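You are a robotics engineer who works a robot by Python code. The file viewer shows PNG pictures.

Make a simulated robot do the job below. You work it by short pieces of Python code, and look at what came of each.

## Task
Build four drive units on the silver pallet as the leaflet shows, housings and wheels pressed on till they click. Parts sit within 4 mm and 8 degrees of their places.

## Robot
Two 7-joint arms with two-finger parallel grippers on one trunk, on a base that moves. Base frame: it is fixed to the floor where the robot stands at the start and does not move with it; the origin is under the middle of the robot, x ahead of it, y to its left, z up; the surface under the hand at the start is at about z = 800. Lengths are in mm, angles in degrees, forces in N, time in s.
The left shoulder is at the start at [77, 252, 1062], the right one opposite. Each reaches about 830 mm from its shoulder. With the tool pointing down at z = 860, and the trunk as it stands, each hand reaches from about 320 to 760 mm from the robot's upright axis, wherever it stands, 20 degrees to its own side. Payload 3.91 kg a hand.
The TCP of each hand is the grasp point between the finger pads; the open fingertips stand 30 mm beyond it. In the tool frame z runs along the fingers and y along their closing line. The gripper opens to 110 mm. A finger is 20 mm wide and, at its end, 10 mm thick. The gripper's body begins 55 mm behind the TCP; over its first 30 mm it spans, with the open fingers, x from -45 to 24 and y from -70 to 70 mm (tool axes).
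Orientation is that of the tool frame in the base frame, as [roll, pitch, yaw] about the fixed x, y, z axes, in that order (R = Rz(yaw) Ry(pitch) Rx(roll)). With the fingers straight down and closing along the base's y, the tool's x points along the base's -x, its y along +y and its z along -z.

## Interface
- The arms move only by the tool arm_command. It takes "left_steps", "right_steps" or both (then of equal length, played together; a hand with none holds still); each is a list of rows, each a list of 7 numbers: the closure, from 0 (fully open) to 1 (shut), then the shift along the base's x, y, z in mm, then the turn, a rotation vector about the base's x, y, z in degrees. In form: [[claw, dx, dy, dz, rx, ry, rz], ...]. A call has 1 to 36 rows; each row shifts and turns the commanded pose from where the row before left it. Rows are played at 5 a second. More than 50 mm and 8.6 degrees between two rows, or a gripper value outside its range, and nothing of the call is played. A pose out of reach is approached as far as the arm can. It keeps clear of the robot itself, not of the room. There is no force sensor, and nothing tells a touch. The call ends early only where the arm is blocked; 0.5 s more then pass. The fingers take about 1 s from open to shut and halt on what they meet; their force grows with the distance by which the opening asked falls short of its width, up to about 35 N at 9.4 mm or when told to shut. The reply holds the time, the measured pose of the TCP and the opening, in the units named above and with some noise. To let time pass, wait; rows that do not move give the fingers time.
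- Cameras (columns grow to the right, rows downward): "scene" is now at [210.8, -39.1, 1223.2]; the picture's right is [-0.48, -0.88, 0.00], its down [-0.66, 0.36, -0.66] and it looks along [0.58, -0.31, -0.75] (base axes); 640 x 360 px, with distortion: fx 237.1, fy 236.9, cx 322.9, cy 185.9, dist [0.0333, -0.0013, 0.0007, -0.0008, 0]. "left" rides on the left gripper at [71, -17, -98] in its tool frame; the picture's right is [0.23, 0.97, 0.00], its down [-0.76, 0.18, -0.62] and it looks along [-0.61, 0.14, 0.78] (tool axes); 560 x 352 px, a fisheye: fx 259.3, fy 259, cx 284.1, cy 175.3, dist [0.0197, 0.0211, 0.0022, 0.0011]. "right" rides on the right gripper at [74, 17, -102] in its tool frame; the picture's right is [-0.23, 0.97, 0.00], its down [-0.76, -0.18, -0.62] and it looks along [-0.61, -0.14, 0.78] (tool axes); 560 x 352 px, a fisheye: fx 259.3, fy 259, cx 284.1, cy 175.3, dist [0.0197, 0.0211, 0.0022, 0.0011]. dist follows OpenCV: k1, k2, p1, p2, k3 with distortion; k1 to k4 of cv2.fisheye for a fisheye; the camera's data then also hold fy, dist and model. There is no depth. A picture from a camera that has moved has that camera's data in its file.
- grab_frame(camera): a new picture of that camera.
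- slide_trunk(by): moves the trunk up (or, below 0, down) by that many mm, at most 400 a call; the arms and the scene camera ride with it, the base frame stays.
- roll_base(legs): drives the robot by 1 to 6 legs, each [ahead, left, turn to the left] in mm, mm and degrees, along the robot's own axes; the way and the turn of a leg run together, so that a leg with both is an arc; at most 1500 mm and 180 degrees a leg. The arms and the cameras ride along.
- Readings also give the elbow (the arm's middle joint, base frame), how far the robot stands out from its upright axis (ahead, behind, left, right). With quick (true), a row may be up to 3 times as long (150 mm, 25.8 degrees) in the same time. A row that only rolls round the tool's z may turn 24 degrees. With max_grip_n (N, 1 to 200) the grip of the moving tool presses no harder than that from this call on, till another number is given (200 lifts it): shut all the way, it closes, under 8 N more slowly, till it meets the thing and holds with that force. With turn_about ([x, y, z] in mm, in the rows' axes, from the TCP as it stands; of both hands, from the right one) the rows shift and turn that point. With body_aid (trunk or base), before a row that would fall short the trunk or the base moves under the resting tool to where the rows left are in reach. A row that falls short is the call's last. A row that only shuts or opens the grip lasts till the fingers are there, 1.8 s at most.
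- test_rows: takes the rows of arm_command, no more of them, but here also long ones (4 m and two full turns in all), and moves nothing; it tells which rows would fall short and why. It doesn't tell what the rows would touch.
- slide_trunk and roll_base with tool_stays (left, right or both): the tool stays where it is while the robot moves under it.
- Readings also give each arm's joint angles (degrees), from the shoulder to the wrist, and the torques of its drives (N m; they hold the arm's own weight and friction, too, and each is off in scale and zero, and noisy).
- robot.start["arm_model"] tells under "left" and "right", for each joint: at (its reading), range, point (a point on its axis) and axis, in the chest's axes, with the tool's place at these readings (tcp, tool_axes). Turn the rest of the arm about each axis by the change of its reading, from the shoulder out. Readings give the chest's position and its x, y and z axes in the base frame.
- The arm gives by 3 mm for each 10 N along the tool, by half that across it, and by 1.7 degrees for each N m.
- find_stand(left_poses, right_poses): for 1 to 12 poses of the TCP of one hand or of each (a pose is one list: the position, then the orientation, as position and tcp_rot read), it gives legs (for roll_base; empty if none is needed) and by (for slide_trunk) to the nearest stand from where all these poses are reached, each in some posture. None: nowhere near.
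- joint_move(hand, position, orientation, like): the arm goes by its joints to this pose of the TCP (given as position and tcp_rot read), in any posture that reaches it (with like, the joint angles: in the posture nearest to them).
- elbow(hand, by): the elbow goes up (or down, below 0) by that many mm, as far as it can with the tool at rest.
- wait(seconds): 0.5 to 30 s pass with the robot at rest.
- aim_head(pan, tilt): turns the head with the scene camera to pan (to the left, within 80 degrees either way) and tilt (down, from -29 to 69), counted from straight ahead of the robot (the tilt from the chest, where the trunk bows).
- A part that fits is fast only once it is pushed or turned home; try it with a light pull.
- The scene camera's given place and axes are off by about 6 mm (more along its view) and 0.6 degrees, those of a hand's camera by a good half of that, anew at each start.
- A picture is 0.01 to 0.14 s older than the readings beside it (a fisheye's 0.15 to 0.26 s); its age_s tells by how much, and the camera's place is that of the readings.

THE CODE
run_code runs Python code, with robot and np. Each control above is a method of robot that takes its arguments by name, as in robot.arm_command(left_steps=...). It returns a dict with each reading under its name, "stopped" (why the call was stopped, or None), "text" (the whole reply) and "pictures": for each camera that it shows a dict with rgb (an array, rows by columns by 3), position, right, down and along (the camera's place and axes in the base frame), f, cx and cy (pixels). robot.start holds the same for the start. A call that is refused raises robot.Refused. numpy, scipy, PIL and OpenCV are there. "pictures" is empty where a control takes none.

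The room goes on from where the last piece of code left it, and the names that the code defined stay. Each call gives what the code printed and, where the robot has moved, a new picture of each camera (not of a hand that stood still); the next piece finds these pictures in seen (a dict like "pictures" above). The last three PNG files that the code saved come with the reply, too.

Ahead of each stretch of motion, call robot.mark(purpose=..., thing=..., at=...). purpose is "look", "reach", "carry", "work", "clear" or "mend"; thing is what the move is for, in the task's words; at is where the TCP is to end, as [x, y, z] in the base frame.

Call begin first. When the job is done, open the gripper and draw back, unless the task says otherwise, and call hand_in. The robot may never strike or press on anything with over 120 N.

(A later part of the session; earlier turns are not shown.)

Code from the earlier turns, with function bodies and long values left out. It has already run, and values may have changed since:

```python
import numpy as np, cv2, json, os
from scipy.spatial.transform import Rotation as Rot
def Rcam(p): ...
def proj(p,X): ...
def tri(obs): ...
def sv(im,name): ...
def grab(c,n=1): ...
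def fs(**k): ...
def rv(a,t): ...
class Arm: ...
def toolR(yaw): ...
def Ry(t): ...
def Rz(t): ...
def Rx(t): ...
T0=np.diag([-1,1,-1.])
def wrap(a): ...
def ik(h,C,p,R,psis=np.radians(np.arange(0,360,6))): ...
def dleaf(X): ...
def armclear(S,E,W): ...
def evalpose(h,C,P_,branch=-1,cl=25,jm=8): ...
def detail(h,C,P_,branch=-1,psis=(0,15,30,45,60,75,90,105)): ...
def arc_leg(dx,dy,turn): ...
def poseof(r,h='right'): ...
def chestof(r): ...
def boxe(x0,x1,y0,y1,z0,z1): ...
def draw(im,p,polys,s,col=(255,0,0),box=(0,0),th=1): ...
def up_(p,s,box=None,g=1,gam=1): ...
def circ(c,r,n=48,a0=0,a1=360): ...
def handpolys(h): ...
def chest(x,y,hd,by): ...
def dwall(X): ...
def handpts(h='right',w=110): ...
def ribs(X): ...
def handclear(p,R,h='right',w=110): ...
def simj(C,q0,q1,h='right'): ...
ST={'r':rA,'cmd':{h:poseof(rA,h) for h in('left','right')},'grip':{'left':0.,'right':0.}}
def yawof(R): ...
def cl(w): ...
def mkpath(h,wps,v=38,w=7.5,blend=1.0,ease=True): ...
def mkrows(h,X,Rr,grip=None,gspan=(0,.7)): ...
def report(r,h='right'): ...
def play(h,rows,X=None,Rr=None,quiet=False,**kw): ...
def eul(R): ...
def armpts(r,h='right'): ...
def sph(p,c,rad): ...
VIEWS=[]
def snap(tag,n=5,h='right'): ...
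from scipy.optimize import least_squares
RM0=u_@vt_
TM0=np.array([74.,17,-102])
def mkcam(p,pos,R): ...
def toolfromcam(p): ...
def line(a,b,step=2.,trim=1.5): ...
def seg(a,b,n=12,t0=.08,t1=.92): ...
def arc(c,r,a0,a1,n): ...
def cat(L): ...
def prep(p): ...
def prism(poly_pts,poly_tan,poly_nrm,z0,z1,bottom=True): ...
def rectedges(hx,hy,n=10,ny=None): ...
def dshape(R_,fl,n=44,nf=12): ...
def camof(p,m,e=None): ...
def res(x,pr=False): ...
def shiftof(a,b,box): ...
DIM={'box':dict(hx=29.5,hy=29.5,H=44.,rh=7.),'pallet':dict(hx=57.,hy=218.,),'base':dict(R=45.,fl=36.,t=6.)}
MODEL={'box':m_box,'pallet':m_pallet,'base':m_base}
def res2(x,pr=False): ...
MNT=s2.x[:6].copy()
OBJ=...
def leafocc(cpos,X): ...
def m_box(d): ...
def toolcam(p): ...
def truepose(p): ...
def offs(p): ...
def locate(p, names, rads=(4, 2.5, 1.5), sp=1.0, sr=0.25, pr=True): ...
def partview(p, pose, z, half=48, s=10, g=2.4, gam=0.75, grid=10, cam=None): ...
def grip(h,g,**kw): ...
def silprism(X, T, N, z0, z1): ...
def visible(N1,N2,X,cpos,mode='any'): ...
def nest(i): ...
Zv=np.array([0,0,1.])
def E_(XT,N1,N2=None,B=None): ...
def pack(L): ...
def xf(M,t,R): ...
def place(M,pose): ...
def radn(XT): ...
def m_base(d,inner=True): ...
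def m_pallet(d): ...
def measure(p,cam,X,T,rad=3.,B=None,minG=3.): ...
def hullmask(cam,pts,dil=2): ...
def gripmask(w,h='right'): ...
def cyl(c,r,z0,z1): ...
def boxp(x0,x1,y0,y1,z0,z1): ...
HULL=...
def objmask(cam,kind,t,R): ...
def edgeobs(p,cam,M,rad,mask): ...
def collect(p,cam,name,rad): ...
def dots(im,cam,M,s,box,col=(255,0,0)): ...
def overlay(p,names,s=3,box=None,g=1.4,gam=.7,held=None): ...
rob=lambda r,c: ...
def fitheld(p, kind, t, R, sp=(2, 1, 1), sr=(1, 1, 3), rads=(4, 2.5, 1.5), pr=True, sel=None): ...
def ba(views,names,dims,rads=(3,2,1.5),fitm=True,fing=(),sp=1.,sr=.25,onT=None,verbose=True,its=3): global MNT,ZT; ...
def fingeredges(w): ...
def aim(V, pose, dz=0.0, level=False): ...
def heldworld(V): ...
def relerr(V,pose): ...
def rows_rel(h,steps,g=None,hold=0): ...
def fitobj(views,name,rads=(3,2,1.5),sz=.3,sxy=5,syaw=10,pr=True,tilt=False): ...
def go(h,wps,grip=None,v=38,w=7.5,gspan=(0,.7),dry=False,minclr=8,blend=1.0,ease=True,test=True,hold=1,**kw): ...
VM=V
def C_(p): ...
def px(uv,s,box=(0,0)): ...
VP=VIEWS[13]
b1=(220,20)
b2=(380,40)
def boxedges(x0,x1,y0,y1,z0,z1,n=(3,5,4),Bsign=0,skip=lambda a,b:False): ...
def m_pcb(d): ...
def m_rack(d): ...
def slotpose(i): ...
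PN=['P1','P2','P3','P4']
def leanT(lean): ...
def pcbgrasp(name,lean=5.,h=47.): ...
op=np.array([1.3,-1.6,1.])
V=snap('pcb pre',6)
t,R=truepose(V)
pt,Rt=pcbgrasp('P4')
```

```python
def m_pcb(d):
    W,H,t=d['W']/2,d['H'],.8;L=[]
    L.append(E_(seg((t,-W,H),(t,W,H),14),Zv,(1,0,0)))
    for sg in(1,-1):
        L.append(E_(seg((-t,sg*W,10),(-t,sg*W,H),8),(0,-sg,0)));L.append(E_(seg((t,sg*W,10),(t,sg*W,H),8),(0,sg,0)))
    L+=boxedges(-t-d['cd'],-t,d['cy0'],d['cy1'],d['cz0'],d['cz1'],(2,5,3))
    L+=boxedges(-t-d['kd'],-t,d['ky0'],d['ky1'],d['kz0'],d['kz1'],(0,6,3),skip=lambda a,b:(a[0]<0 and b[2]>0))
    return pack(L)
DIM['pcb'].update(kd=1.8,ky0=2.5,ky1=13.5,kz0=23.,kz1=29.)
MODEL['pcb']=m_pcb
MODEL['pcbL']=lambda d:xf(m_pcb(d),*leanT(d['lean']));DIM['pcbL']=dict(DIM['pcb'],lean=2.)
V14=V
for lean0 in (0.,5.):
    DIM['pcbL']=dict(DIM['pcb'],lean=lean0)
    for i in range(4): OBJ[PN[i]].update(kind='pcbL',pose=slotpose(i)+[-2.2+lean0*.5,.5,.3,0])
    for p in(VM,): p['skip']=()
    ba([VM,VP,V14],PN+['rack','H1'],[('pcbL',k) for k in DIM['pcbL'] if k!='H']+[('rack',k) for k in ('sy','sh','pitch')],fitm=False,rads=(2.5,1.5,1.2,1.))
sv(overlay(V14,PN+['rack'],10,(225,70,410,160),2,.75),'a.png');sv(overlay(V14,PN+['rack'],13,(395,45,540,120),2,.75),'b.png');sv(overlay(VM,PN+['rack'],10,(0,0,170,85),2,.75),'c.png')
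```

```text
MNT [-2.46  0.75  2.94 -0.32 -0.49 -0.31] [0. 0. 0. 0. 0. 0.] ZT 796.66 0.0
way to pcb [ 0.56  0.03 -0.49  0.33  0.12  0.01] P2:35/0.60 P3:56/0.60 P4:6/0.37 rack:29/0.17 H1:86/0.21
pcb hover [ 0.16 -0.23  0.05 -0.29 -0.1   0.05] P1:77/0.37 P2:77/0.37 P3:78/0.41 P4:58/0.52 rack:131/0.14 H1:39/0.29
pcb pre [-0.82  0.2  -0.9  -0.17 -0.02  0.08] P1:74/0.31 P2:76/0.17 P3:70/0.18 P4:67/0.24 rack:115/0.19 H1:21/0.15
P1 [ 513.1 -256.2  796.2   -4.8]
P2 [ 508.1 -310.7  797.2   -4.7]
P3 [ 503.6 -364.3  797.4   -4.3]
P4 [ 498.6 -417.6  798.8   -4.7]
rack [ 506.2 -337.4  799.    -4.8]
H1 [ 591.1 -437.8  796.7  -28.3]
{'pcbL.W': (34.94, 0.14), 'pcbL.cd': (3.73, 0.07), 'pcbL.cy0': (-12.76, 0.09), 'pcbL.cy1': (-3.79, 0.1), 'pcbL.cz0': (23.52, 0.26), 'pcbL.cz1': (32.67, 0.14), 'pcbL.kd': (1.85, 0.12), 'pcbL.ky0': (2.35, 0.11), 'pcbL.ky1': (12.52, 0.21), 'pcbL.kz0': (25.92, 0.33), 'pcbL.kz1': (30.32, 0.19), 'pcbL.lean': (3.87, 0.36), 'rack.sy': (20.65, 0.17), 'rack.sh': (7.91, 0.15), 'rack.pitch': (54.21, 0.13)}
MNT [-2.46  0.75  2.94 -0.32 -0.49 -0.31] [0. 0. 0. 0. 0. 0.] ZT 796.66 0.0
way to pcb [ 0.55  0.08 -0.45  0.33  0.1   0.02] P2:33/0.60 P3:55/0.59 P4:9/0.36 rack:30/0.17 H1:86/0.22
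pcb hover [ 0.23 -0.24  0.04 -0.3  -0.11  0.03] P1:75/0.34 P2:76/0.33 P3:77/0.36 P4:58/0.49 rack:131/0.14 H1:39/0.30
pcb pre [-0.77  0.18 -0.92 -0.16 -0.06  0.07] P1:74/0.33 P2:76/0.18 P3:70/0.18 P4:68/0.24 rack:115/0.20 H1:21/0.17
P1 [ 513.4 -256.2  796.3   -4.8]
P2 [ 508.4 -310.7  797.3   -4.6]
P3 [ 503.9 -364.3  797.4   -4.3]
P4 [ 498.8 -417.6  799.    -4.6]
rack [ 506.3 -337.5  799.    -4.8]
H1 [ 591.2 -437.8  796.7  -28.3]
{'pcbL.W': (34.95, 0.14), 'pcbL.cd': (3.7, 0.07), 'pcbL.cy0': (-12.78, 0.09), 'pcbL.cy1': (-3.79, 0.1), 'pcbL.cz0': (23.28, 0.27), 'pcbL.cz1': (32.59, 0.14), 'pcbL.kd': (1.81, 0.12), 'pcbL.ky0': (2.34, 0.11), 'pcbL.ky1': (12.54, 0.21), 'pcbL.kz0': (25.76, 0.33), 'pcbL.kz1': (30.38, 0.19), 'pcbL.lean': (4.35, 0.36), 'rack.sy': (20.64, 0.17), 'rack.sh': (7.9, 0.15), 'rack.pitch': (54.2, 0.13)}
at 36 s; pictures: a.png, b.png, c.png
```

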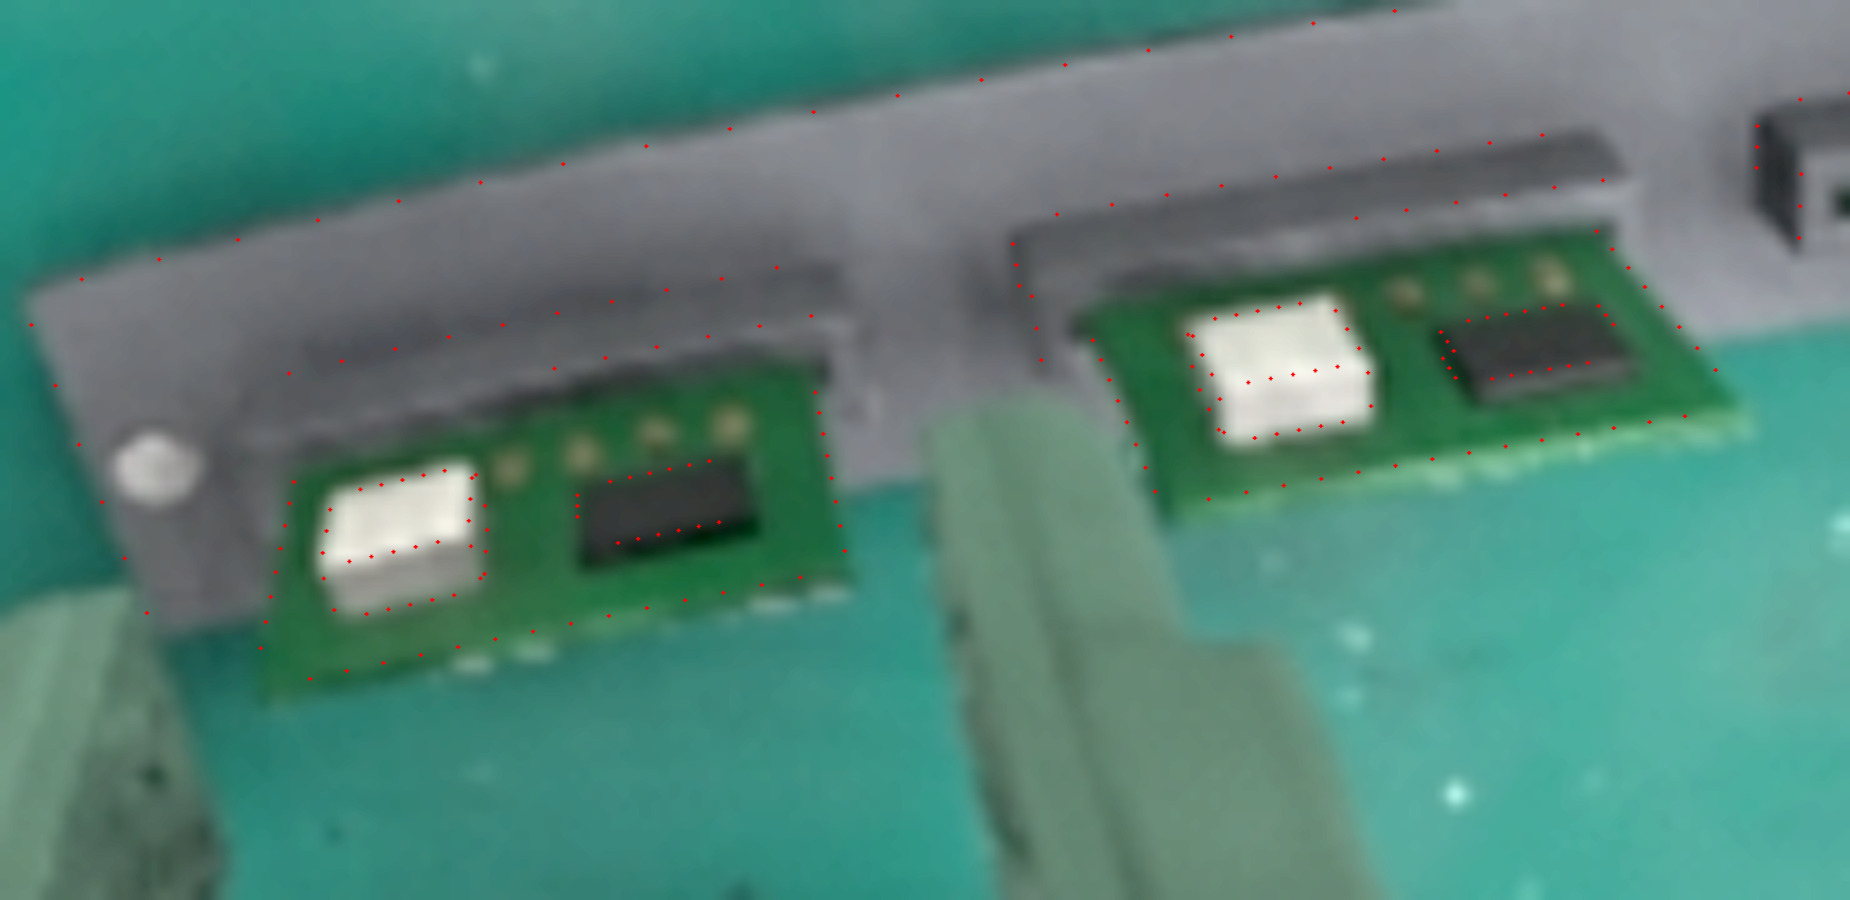

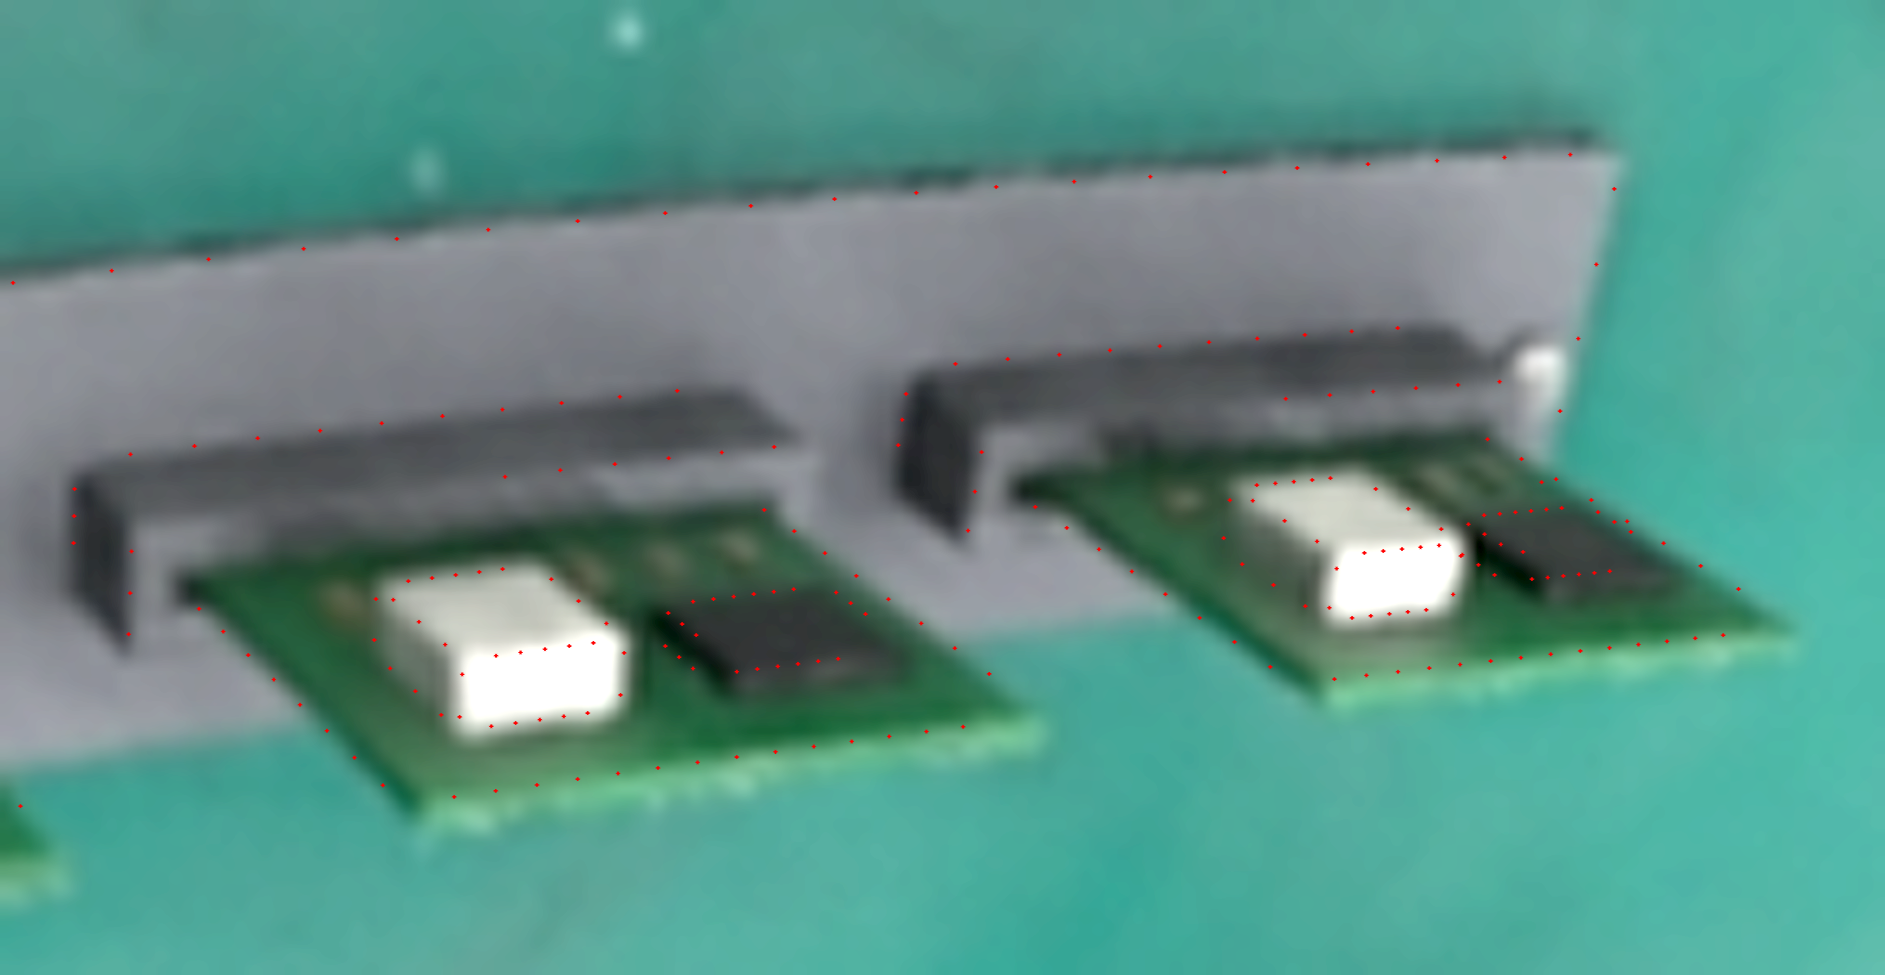

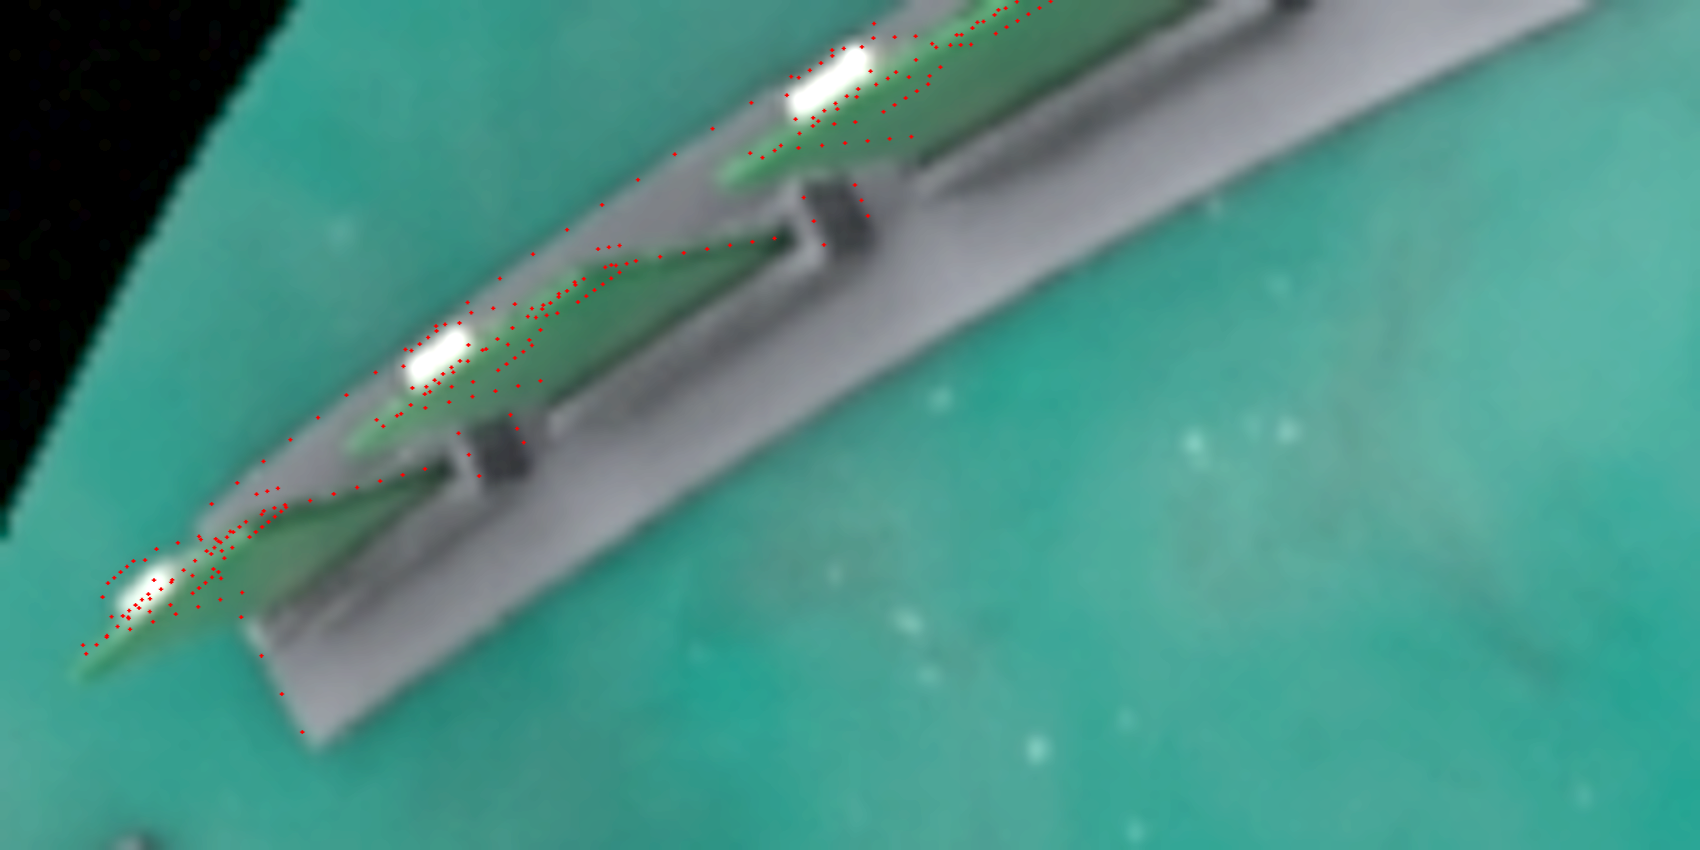

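```python
OBJ['P4']['pose']=np.array([499.2,-417.8,799.3,-4.8])
pt,Rt=pcbgrasp('P4',4.);op,oR=offs(V14);print(pt,op)
r=go('right',[(pt+op,Rt)],v=12,hold=0)
r=grip('right',1.0,max_grip_n=20)
V=snap('pcb held',6);V['e']=V14['e'].copy();locate(V,['rack','H1']);V15=V
sv(up_(V,10,(205,70,385,190),2,.75),'a.png')
robot.mark(purpose="carry",thing="first circuit board",at=[742,3,870])
p0,R0_=ST['cmd']['right']
r=go('right',[(p0-R0_[:,2]*14,None)],v=8,hold=1)
V=snap('pcb lifted',6);V['e']=V15['e'].copy();locate(V,['rack','H1']);V16=V
sv(up_(V,10,(205,70,385,190),2,.75),'b.png')
```

```text
[ 496.2109914  -417.54900593  846.19525416] [ 0.49756078 -2.18764477  0.94831177]
right t=37.2 pos [ 496.8 -420.5  846.9] yaw -5.0 | dev [ 0.1 -0.8 -0.2] rot [-0.  -0.1 -0.2] | w 44.1 | q [  83  109 -126  129   50  -46   70] | armclr 165 hand [164. 263.] | chest z 1250 | stopped None
right t=38.2 pos [ 496.8 -420.5  847. ] yaw -5.0 | dev [ 0.1 -0.8 -0.1] rot [-0.  -0.1 -0.2] | w 35.0 | q [  83  109 -126  129   50  -46   70] | armclr 165 hand [164. 263.] | chest z 1250 | stopped None
pcb held 15 cam-read [  75.8   20.1 -100.6] cam-cmd [  75.7   19.6 -100.3] [-27.35 -34.53  98.78] [-27.39 -34.68  98.95]
pcb held e [ 0.68 -0.36 -0.19 -0.14 -0.    0.03] n 120 res 0.23 true [ 496.1 -417.7  845.3] cmd-true [ 0.6 -2.   1.9] [0.18 0.11 0.18]
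right t=39.3 pos [ 494.8 -420.5  861.1] yaw -5.1 | dev [-0.9 -0.8 -0. ] rot [ 0.  -0.  -0.3] | w 35.0 | q [  84  112 -124  131   53  -49   68] | armclr 162 hand [160. 265.] | chest z 1250 | stopped None
pcb lifted 16 cam-read [  75.7   19.3 -102.6] cam-cmd [  76.4   18.8 -102.7] [-27.4  -34.53  98.65] [-27.32 -34.65  98.93]
pcb lifted e [ 0.59  0.14 -2.68 -0.21 -0.06 -0.01] n 128 res 0.20 true [ 494.  -417.8  859. ] cmd-true [ 1.7 -1.8  2.1] [0.27 0.1  0.19]
at 39 s; pictures: scene, right, a.png, b.png
```

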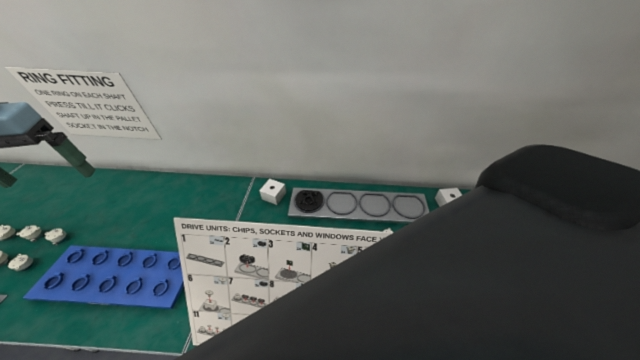

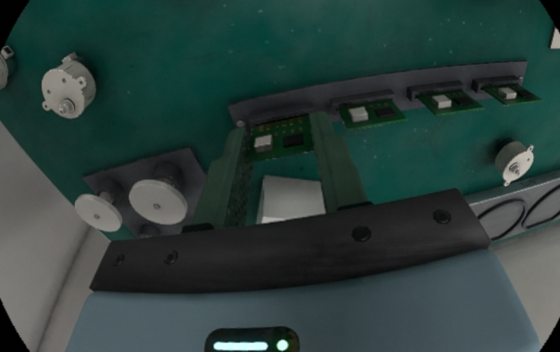

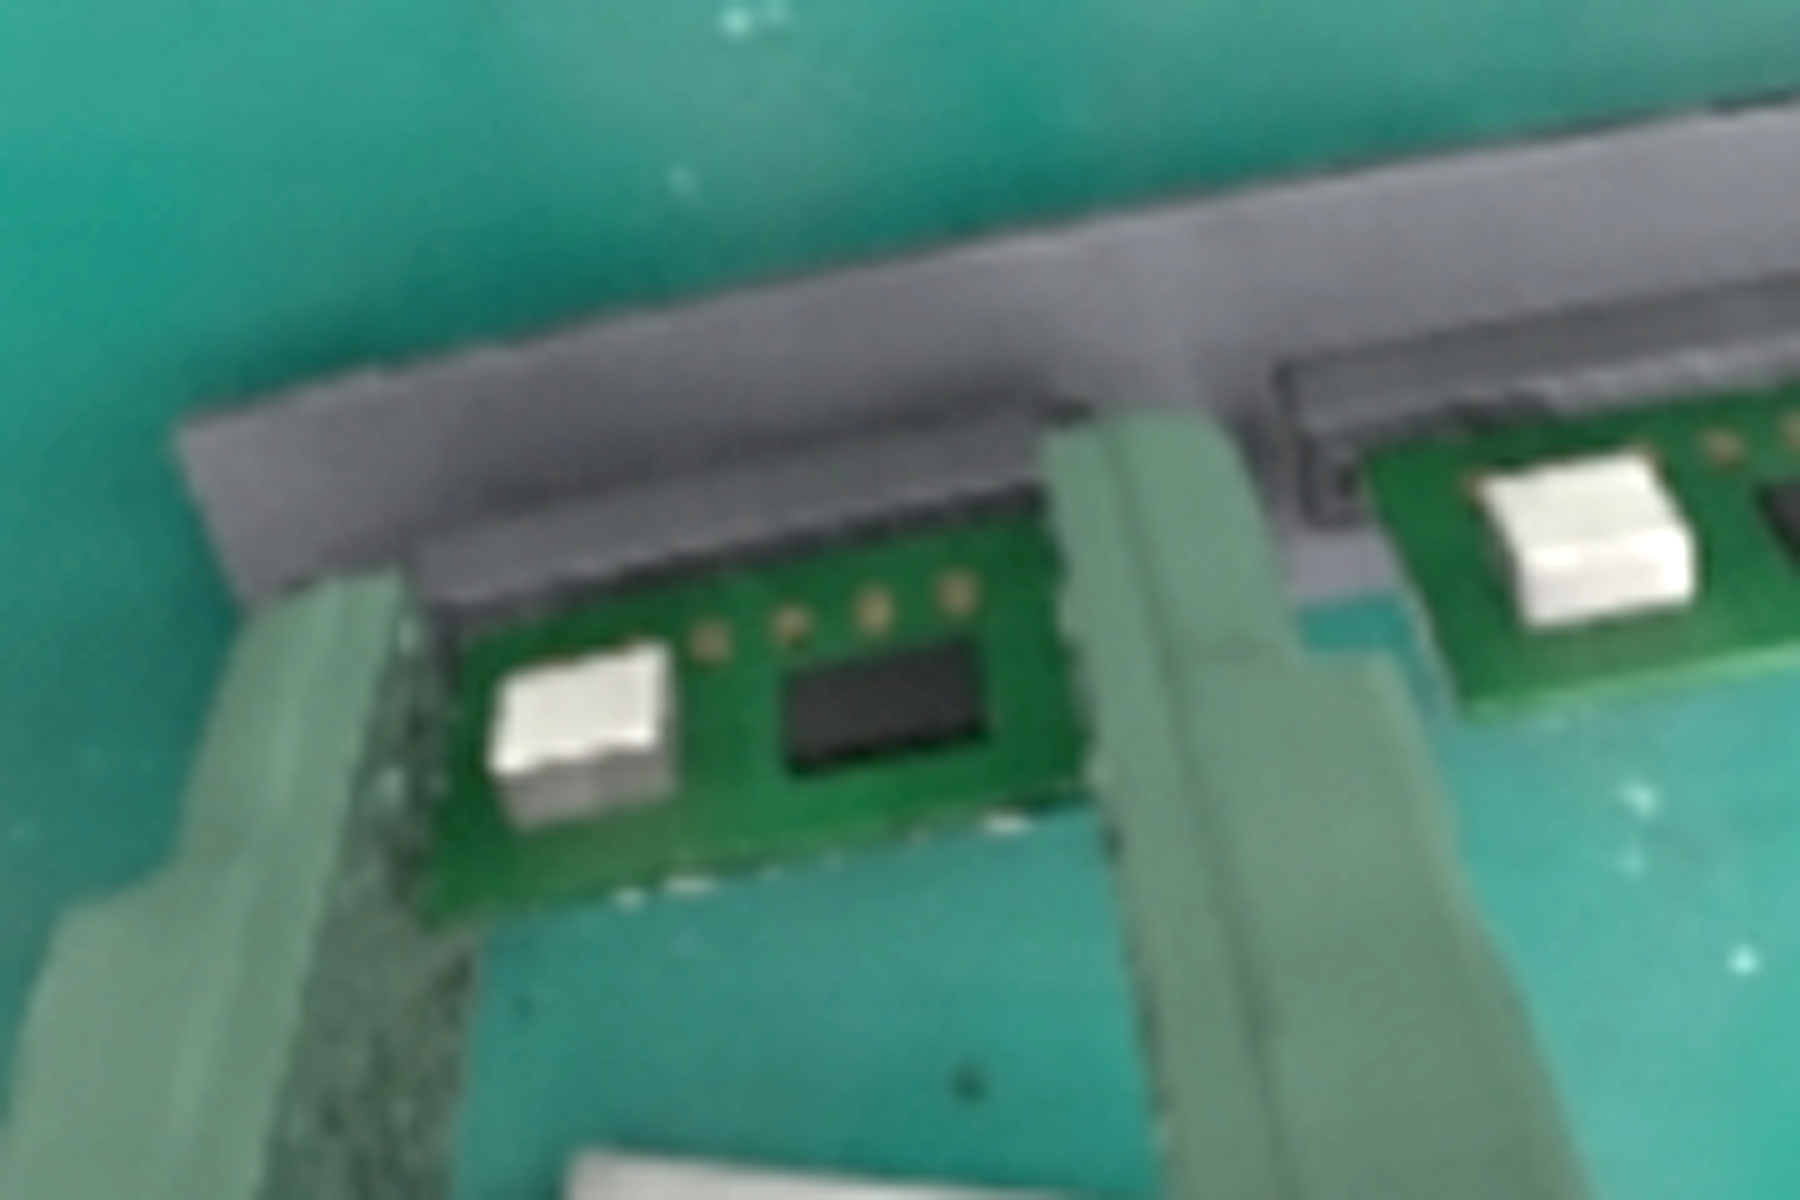

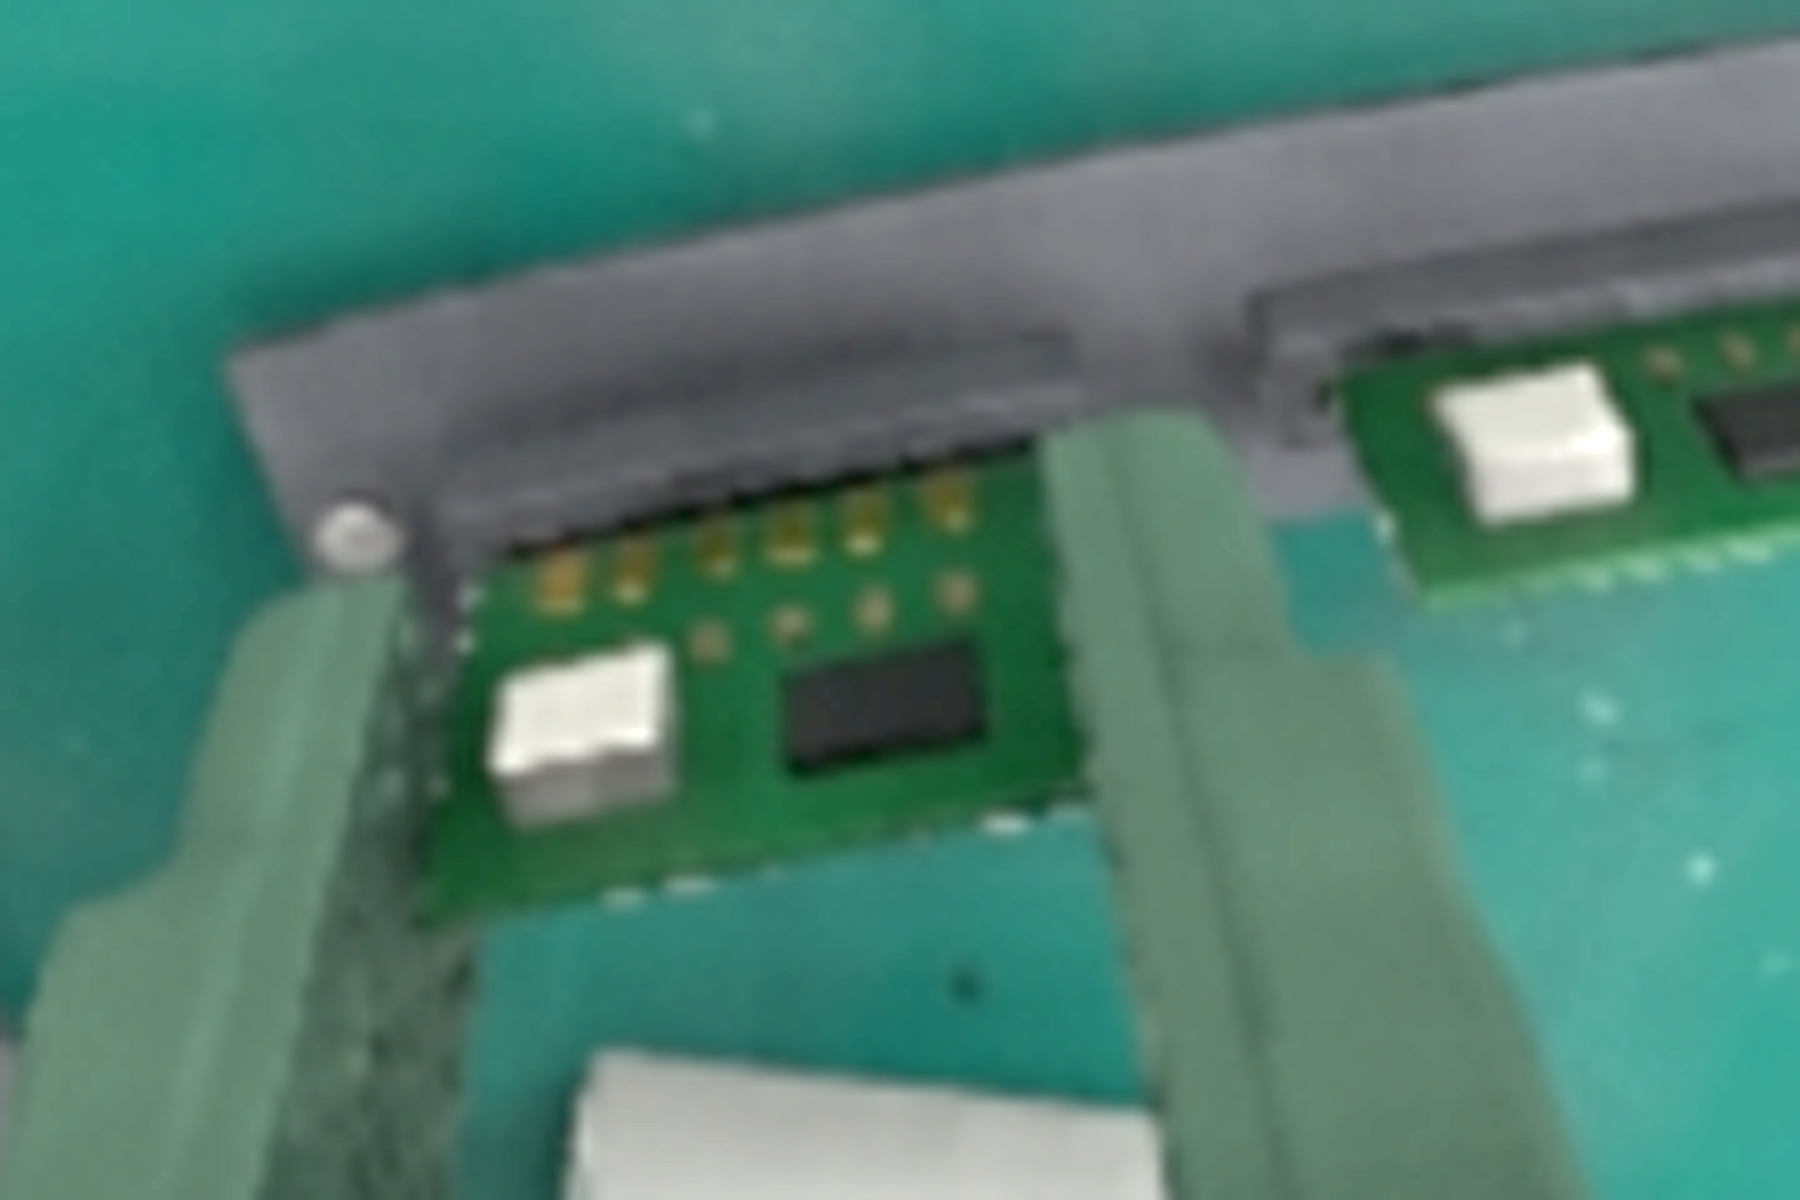

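```python
# the commanded pose predicts the true one better than the noisy camera data: use it as the prior
OFF=np.array([1.2,-2.1,1.4]);OFFR=np.array([0.,0.05,0.05])
def rebase(p):
    if 'cmd' not in p or p.get('rebased'): return
    tt=truepose(p) if 'e' in p else None
    R=Rot.from_rotvec(-OFFR,degrees=True).as_matrix()@p['cmd'][1];t=p['cmd'][0]-OFF;Rc=R@RM0
    p['raw']=(p['position'],Rcam(p));p['position']=t+R@TM0;p['right'],p['down'],p['along']=Rc[:,0],Rc[:,1],Rc[:,2];p['rebased']=True
    p['e']=np.zeros(6) if tt is None else np.r_[tt[0]-t,Rot.from_matrix(tt[1]@R.T).as_rotvec(degrees=True)]
for p in VIEWS[6:]: rebase(p);print(p['tag'],p['e'].round(2))
def snap(tag,n=6,h='right'):
    p=grab(h,n);p['r']=ST['r'];p['cmd']=ST['cmd'][h];p['tag']=tag;p['grip']=ST['r'][h+'_grip_width'];VIEWS.append(p);rebase(p);return p
def m_pcb(d):
    W,H,t=d['W']/2,d['H'],.8;L=[]
    L.append(E_(seg((t,-W,H),(t,W,H),14),Zv,(1,0,0)))
    L.append(E_(seg((-t,-W,0),(-t,W,0),20,.05,.95),(-1,0,0)))
    for sg in(1,-1):
        L.append(E_(seg((-t,sg*W,0),(-t,sg*W,H),10),(0,-sg,0)));L.append(E_(seg((t,sg*W,0),(t,sg*W,H),10),(0,sg,0)))
    L+=boxedges(-t-d['cd'],-t,d['cy0'],d['cy1'],d['cz0'],d['cz1'],(2,5,3))
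    L+=boxedges(-t-d['kd'],-t,d['ky0'],d['ky1'],d['kz0'],d['kz1'],(0,6,3),skip=lambda a,b:(a[0]<0 and b[2]>0))
    return pack(L)
MODEL['pcb']=m_pcb
DIM['pcb'].update(W=35.6,H=36.,cd=3.8,cy0=-13,cy1=-4,cz0=22.,cz1=31.,kd=1.8,ky0=2.3,ky1=13.3,kz0=23.5,kz1=29.5)
t,R=truepose(V15);o=slotpose(3);tl,Rl=leanT(4.);Rw=Rz(np.radians(o[3]));tP=(o[:3]+Rw@tl-t)@R;RP=R.T@Rw@Rl
print(tP.round(2),Rot.from_matrix(T0@RP).as_rotvec(degrees=True).round(2))
tP[1]=0
sv(overlay(V16,['rack'],14,(230,95,345,175),2,.75,held=('pcb',tP,RP)),'a.png')
sv(overlay(V15,['rack'],14,(230,95,345,175),2,.75,held=('pcb',tP,RP)),'b.png')
# fingers at several openings
FV=[VIEWS[i] for i in(1,9,12,13,16)]
def fe(w,dl,zt):
    L=[]
    for sg in(1,-1):
        y=sg*(w/2+dl);L+=[seg((-10,y,-25),(-10,y,8),10),seg((-10,y,zt),(10,y,zt),8,.15,.85)]
    return cat(L)
x=np.r_[MNT[:3],0.]
for it in range(3):
    ob=[]
    for p in FV:
        X,T=fe(p['grip'],x[3],30);uv,n,ok,g=measure(p,mkcam(p,TM0+x[:3],Rcam(toolcam(p))),X,T,2.5);ok&=g>8
        if p['tag'] in('b4 over nest','pcb lifted'): ok&=X[:,2]<10
        ob.append((p,ok,uv[ok],n[ok]))
    rr=lambda x:[((proj(mkcam(p,TM0+x[:3],Rcam(toolcam(p))),fe(p['grip'],x[3],30)[0][ok])-uv)*n).sum(1) for p,ok,uv,n in ob]
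    x=least_squares(lambda x:rob(np.concatenate(rr(x)),.5),x).x
print(x.round(2),[(len(a),np.median(np.abs(a)).round(2)) for a in rr(x)])
```

```text
b4 hover w [ 0.5   0.1   0.22  0.09 -0.06 -0.27]
b4 pre [ 1.32  0.07 -0.39  0.28 -0.03  0.15]
b4 held [ 0.31  0.44 -1.    0.31  0.07  0.32]
b4 over nest [-0.51  0.65  2.06 -0.04 -0.07  0.45]
b4 low [-0.33  1.37 -0.03 -0.06 -0.14  0.33]
b4 set [ 0.42  4.2   4.01 -0.36 -0.37 -0.04]
way to pcb [ 1.16 -0.48  1.49  0.51 -0.02 -0.03]
pcb hover [ 0.35 -0.38  1.06 -0.08 -0.3  -0.05]
pcb pre [ 0.7   0.09  0.45 -0.19 -0.04  0.01]
pcb held [ 0.6  -0.09 -0.46 -0.18 -0.06 -0.13]
pcb lifted [-0.53 -0.27 -0.7  -0.27 -0.05 -0.14]
[-0.39 -0.33 46.39] [0.18 0.12 0.19]
[-1.66  0.99  1.45  0.69] [(35, np.float64(0.14)), (12, np.float64(0.25)), (33, np.float64(0.16)), (15, np.float64(0.18)), (7, np.float64(1.36))]
at 39 s; pictures: a.png, b.png
```

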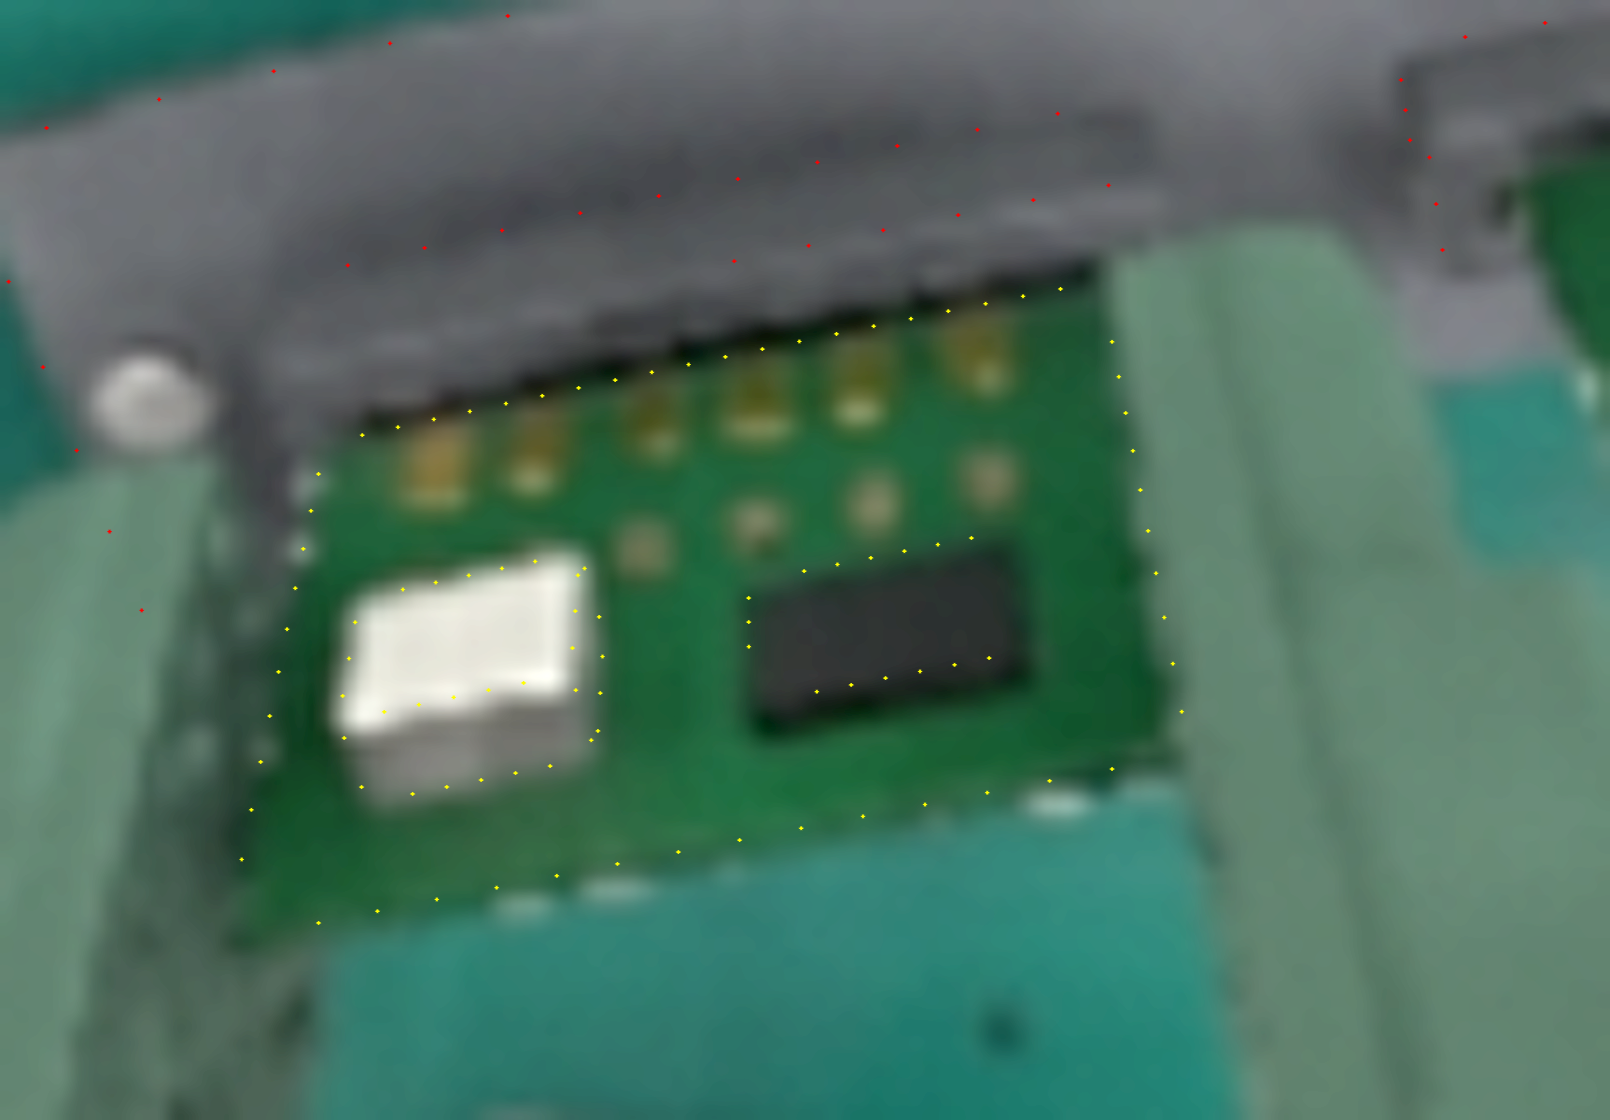

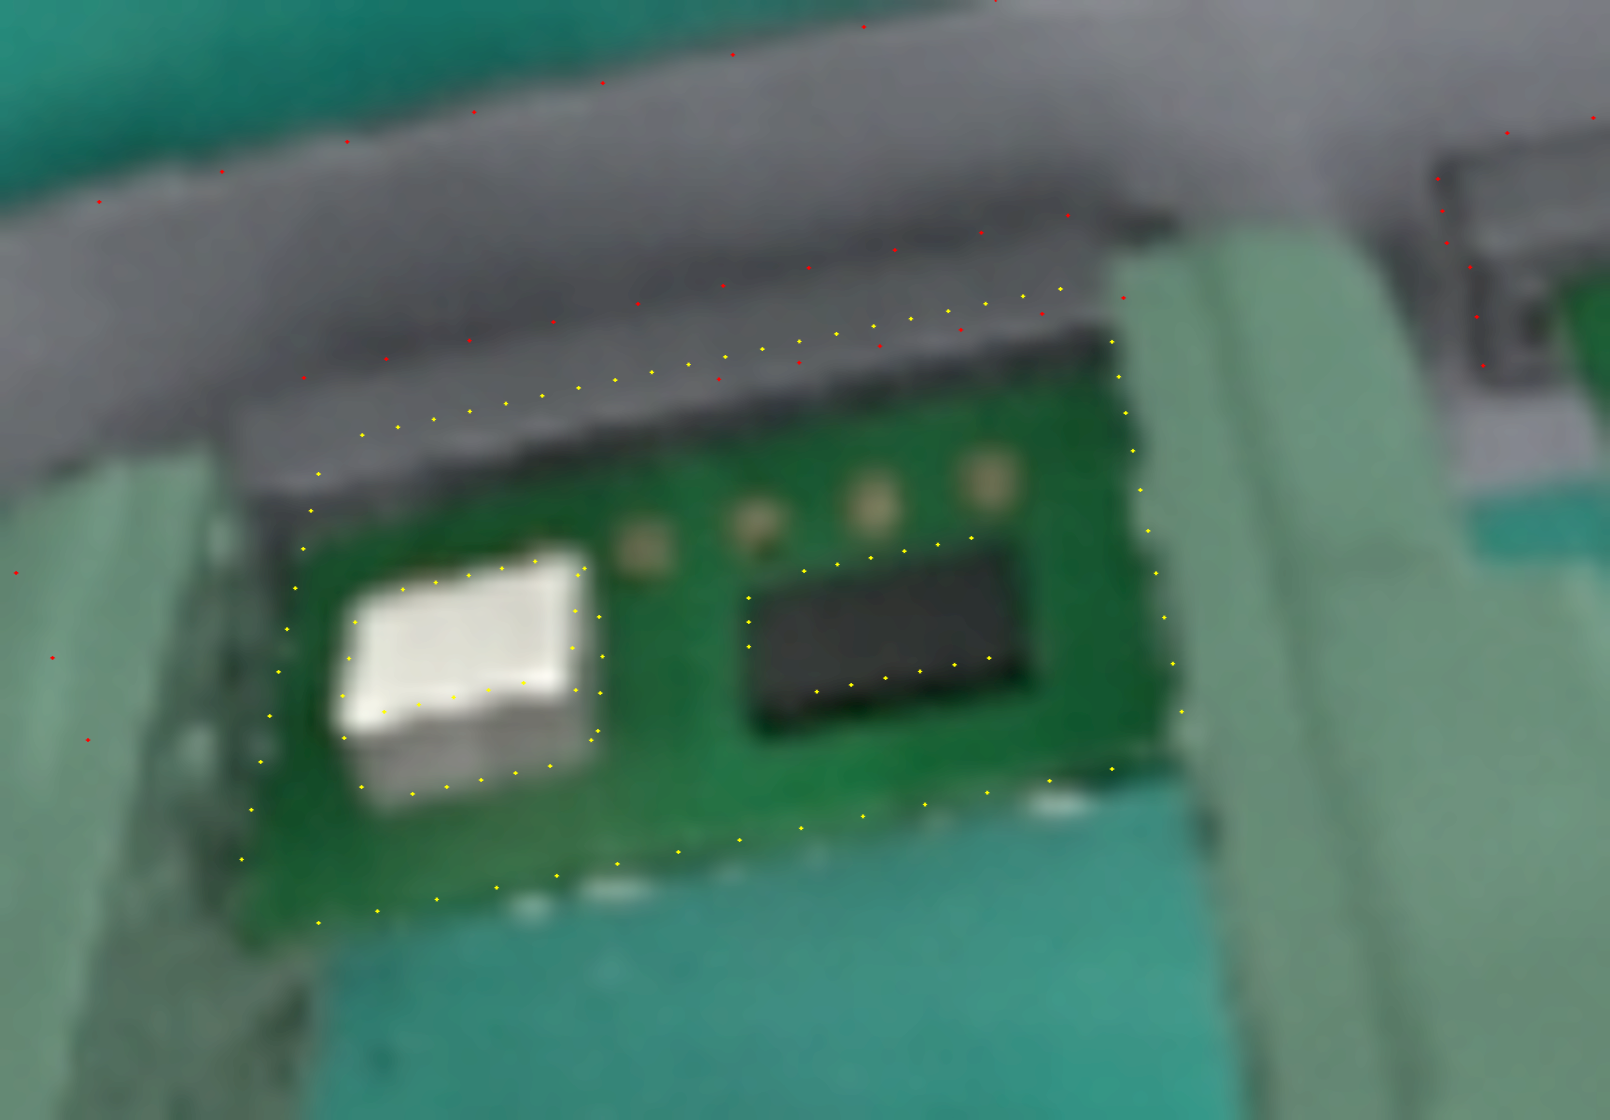

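```python
DIM['pcb'].update(H=36.6,cz1=31.5,kz1=30.)
def onunit(u,off,yaw=0.):
    o=OBJ[u]['pose'];return np.r_[o[:3]+Rz(np.radians(o[3]))@np.array(off,float),o[3]+yaw]
def slotof(u): d=DIM['base'];return onunit(u,((d['s1']+d['s2'])/2,0,d['t']))
def aim0(held,pose,dz=0.):
    _,th,Rh=held;Rt=toolR(yawof(Rz(np.radians(pose[3]))@Rh.T));return np.array(pose[:3])+[0,0,dz]-Rt@th+OFF,Rt
V16['held']=('pcb',tP,RP);tgt=slotof('U1');pt,Rt=aim0(V16['held'],tgt,22);print(tgt,pt)
p0=ST['cmd']['right'][0]
r=go('right',[(p0+[8,12,50],None),(pt+[-8,-15,28],Rt),(pt,Rt)],v=36,hold=2)
V=snap('pcb over U1',8);V17=V;V['held']=V16['held'];V['hm']=objmask(toolcam(V),*V['held']);V['occ']={'pallet':['U1']}
locate(V,['pallet','H4'],sp=.7,sr=.2);fitobj([V],'U1',sz=1)
sv(overlay(V,['pallet','U1','H4'],held=V['held'])[:720],'a.png')
sv(overlay(V,['U1'],12,(210,60,350,175),2.4,.75,held=V['held']),'b.png')
```

```text
[740.1326418    2.72671116 824.20042037  -4.72856448] [7.40940888e+02 6.60398437e-01 8.93988913e+02]
right t=43.4 pos [741.1   1.3 893.2] yaw -5.0 | dev [ 0.2  0.6 -0.8] rot [ 0.1 -0.1 -0.1] | w 35.0 | q [  89   31 -100   66   87  -71   72] | armclr 96 hand [170.  45.] | chest z 1252 | stopped None
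pcb over U1 e [ 0.14  0.68 -0.48 -0.   -0.31  0.18] n 385 res 0.29 true [739.9   3.4 892.1] cmd-true [ 1.1 -2.8  1.9] [ 0.    0.36 -0.13]
U1 [721.25   3.79 813.3   -4.44] moved [ 0.23 -0.52  0.89  0.29] tilt [0. 0.] n 95 res 0.40
at 43 s; pictures: scene, right, a.png, b.png
```

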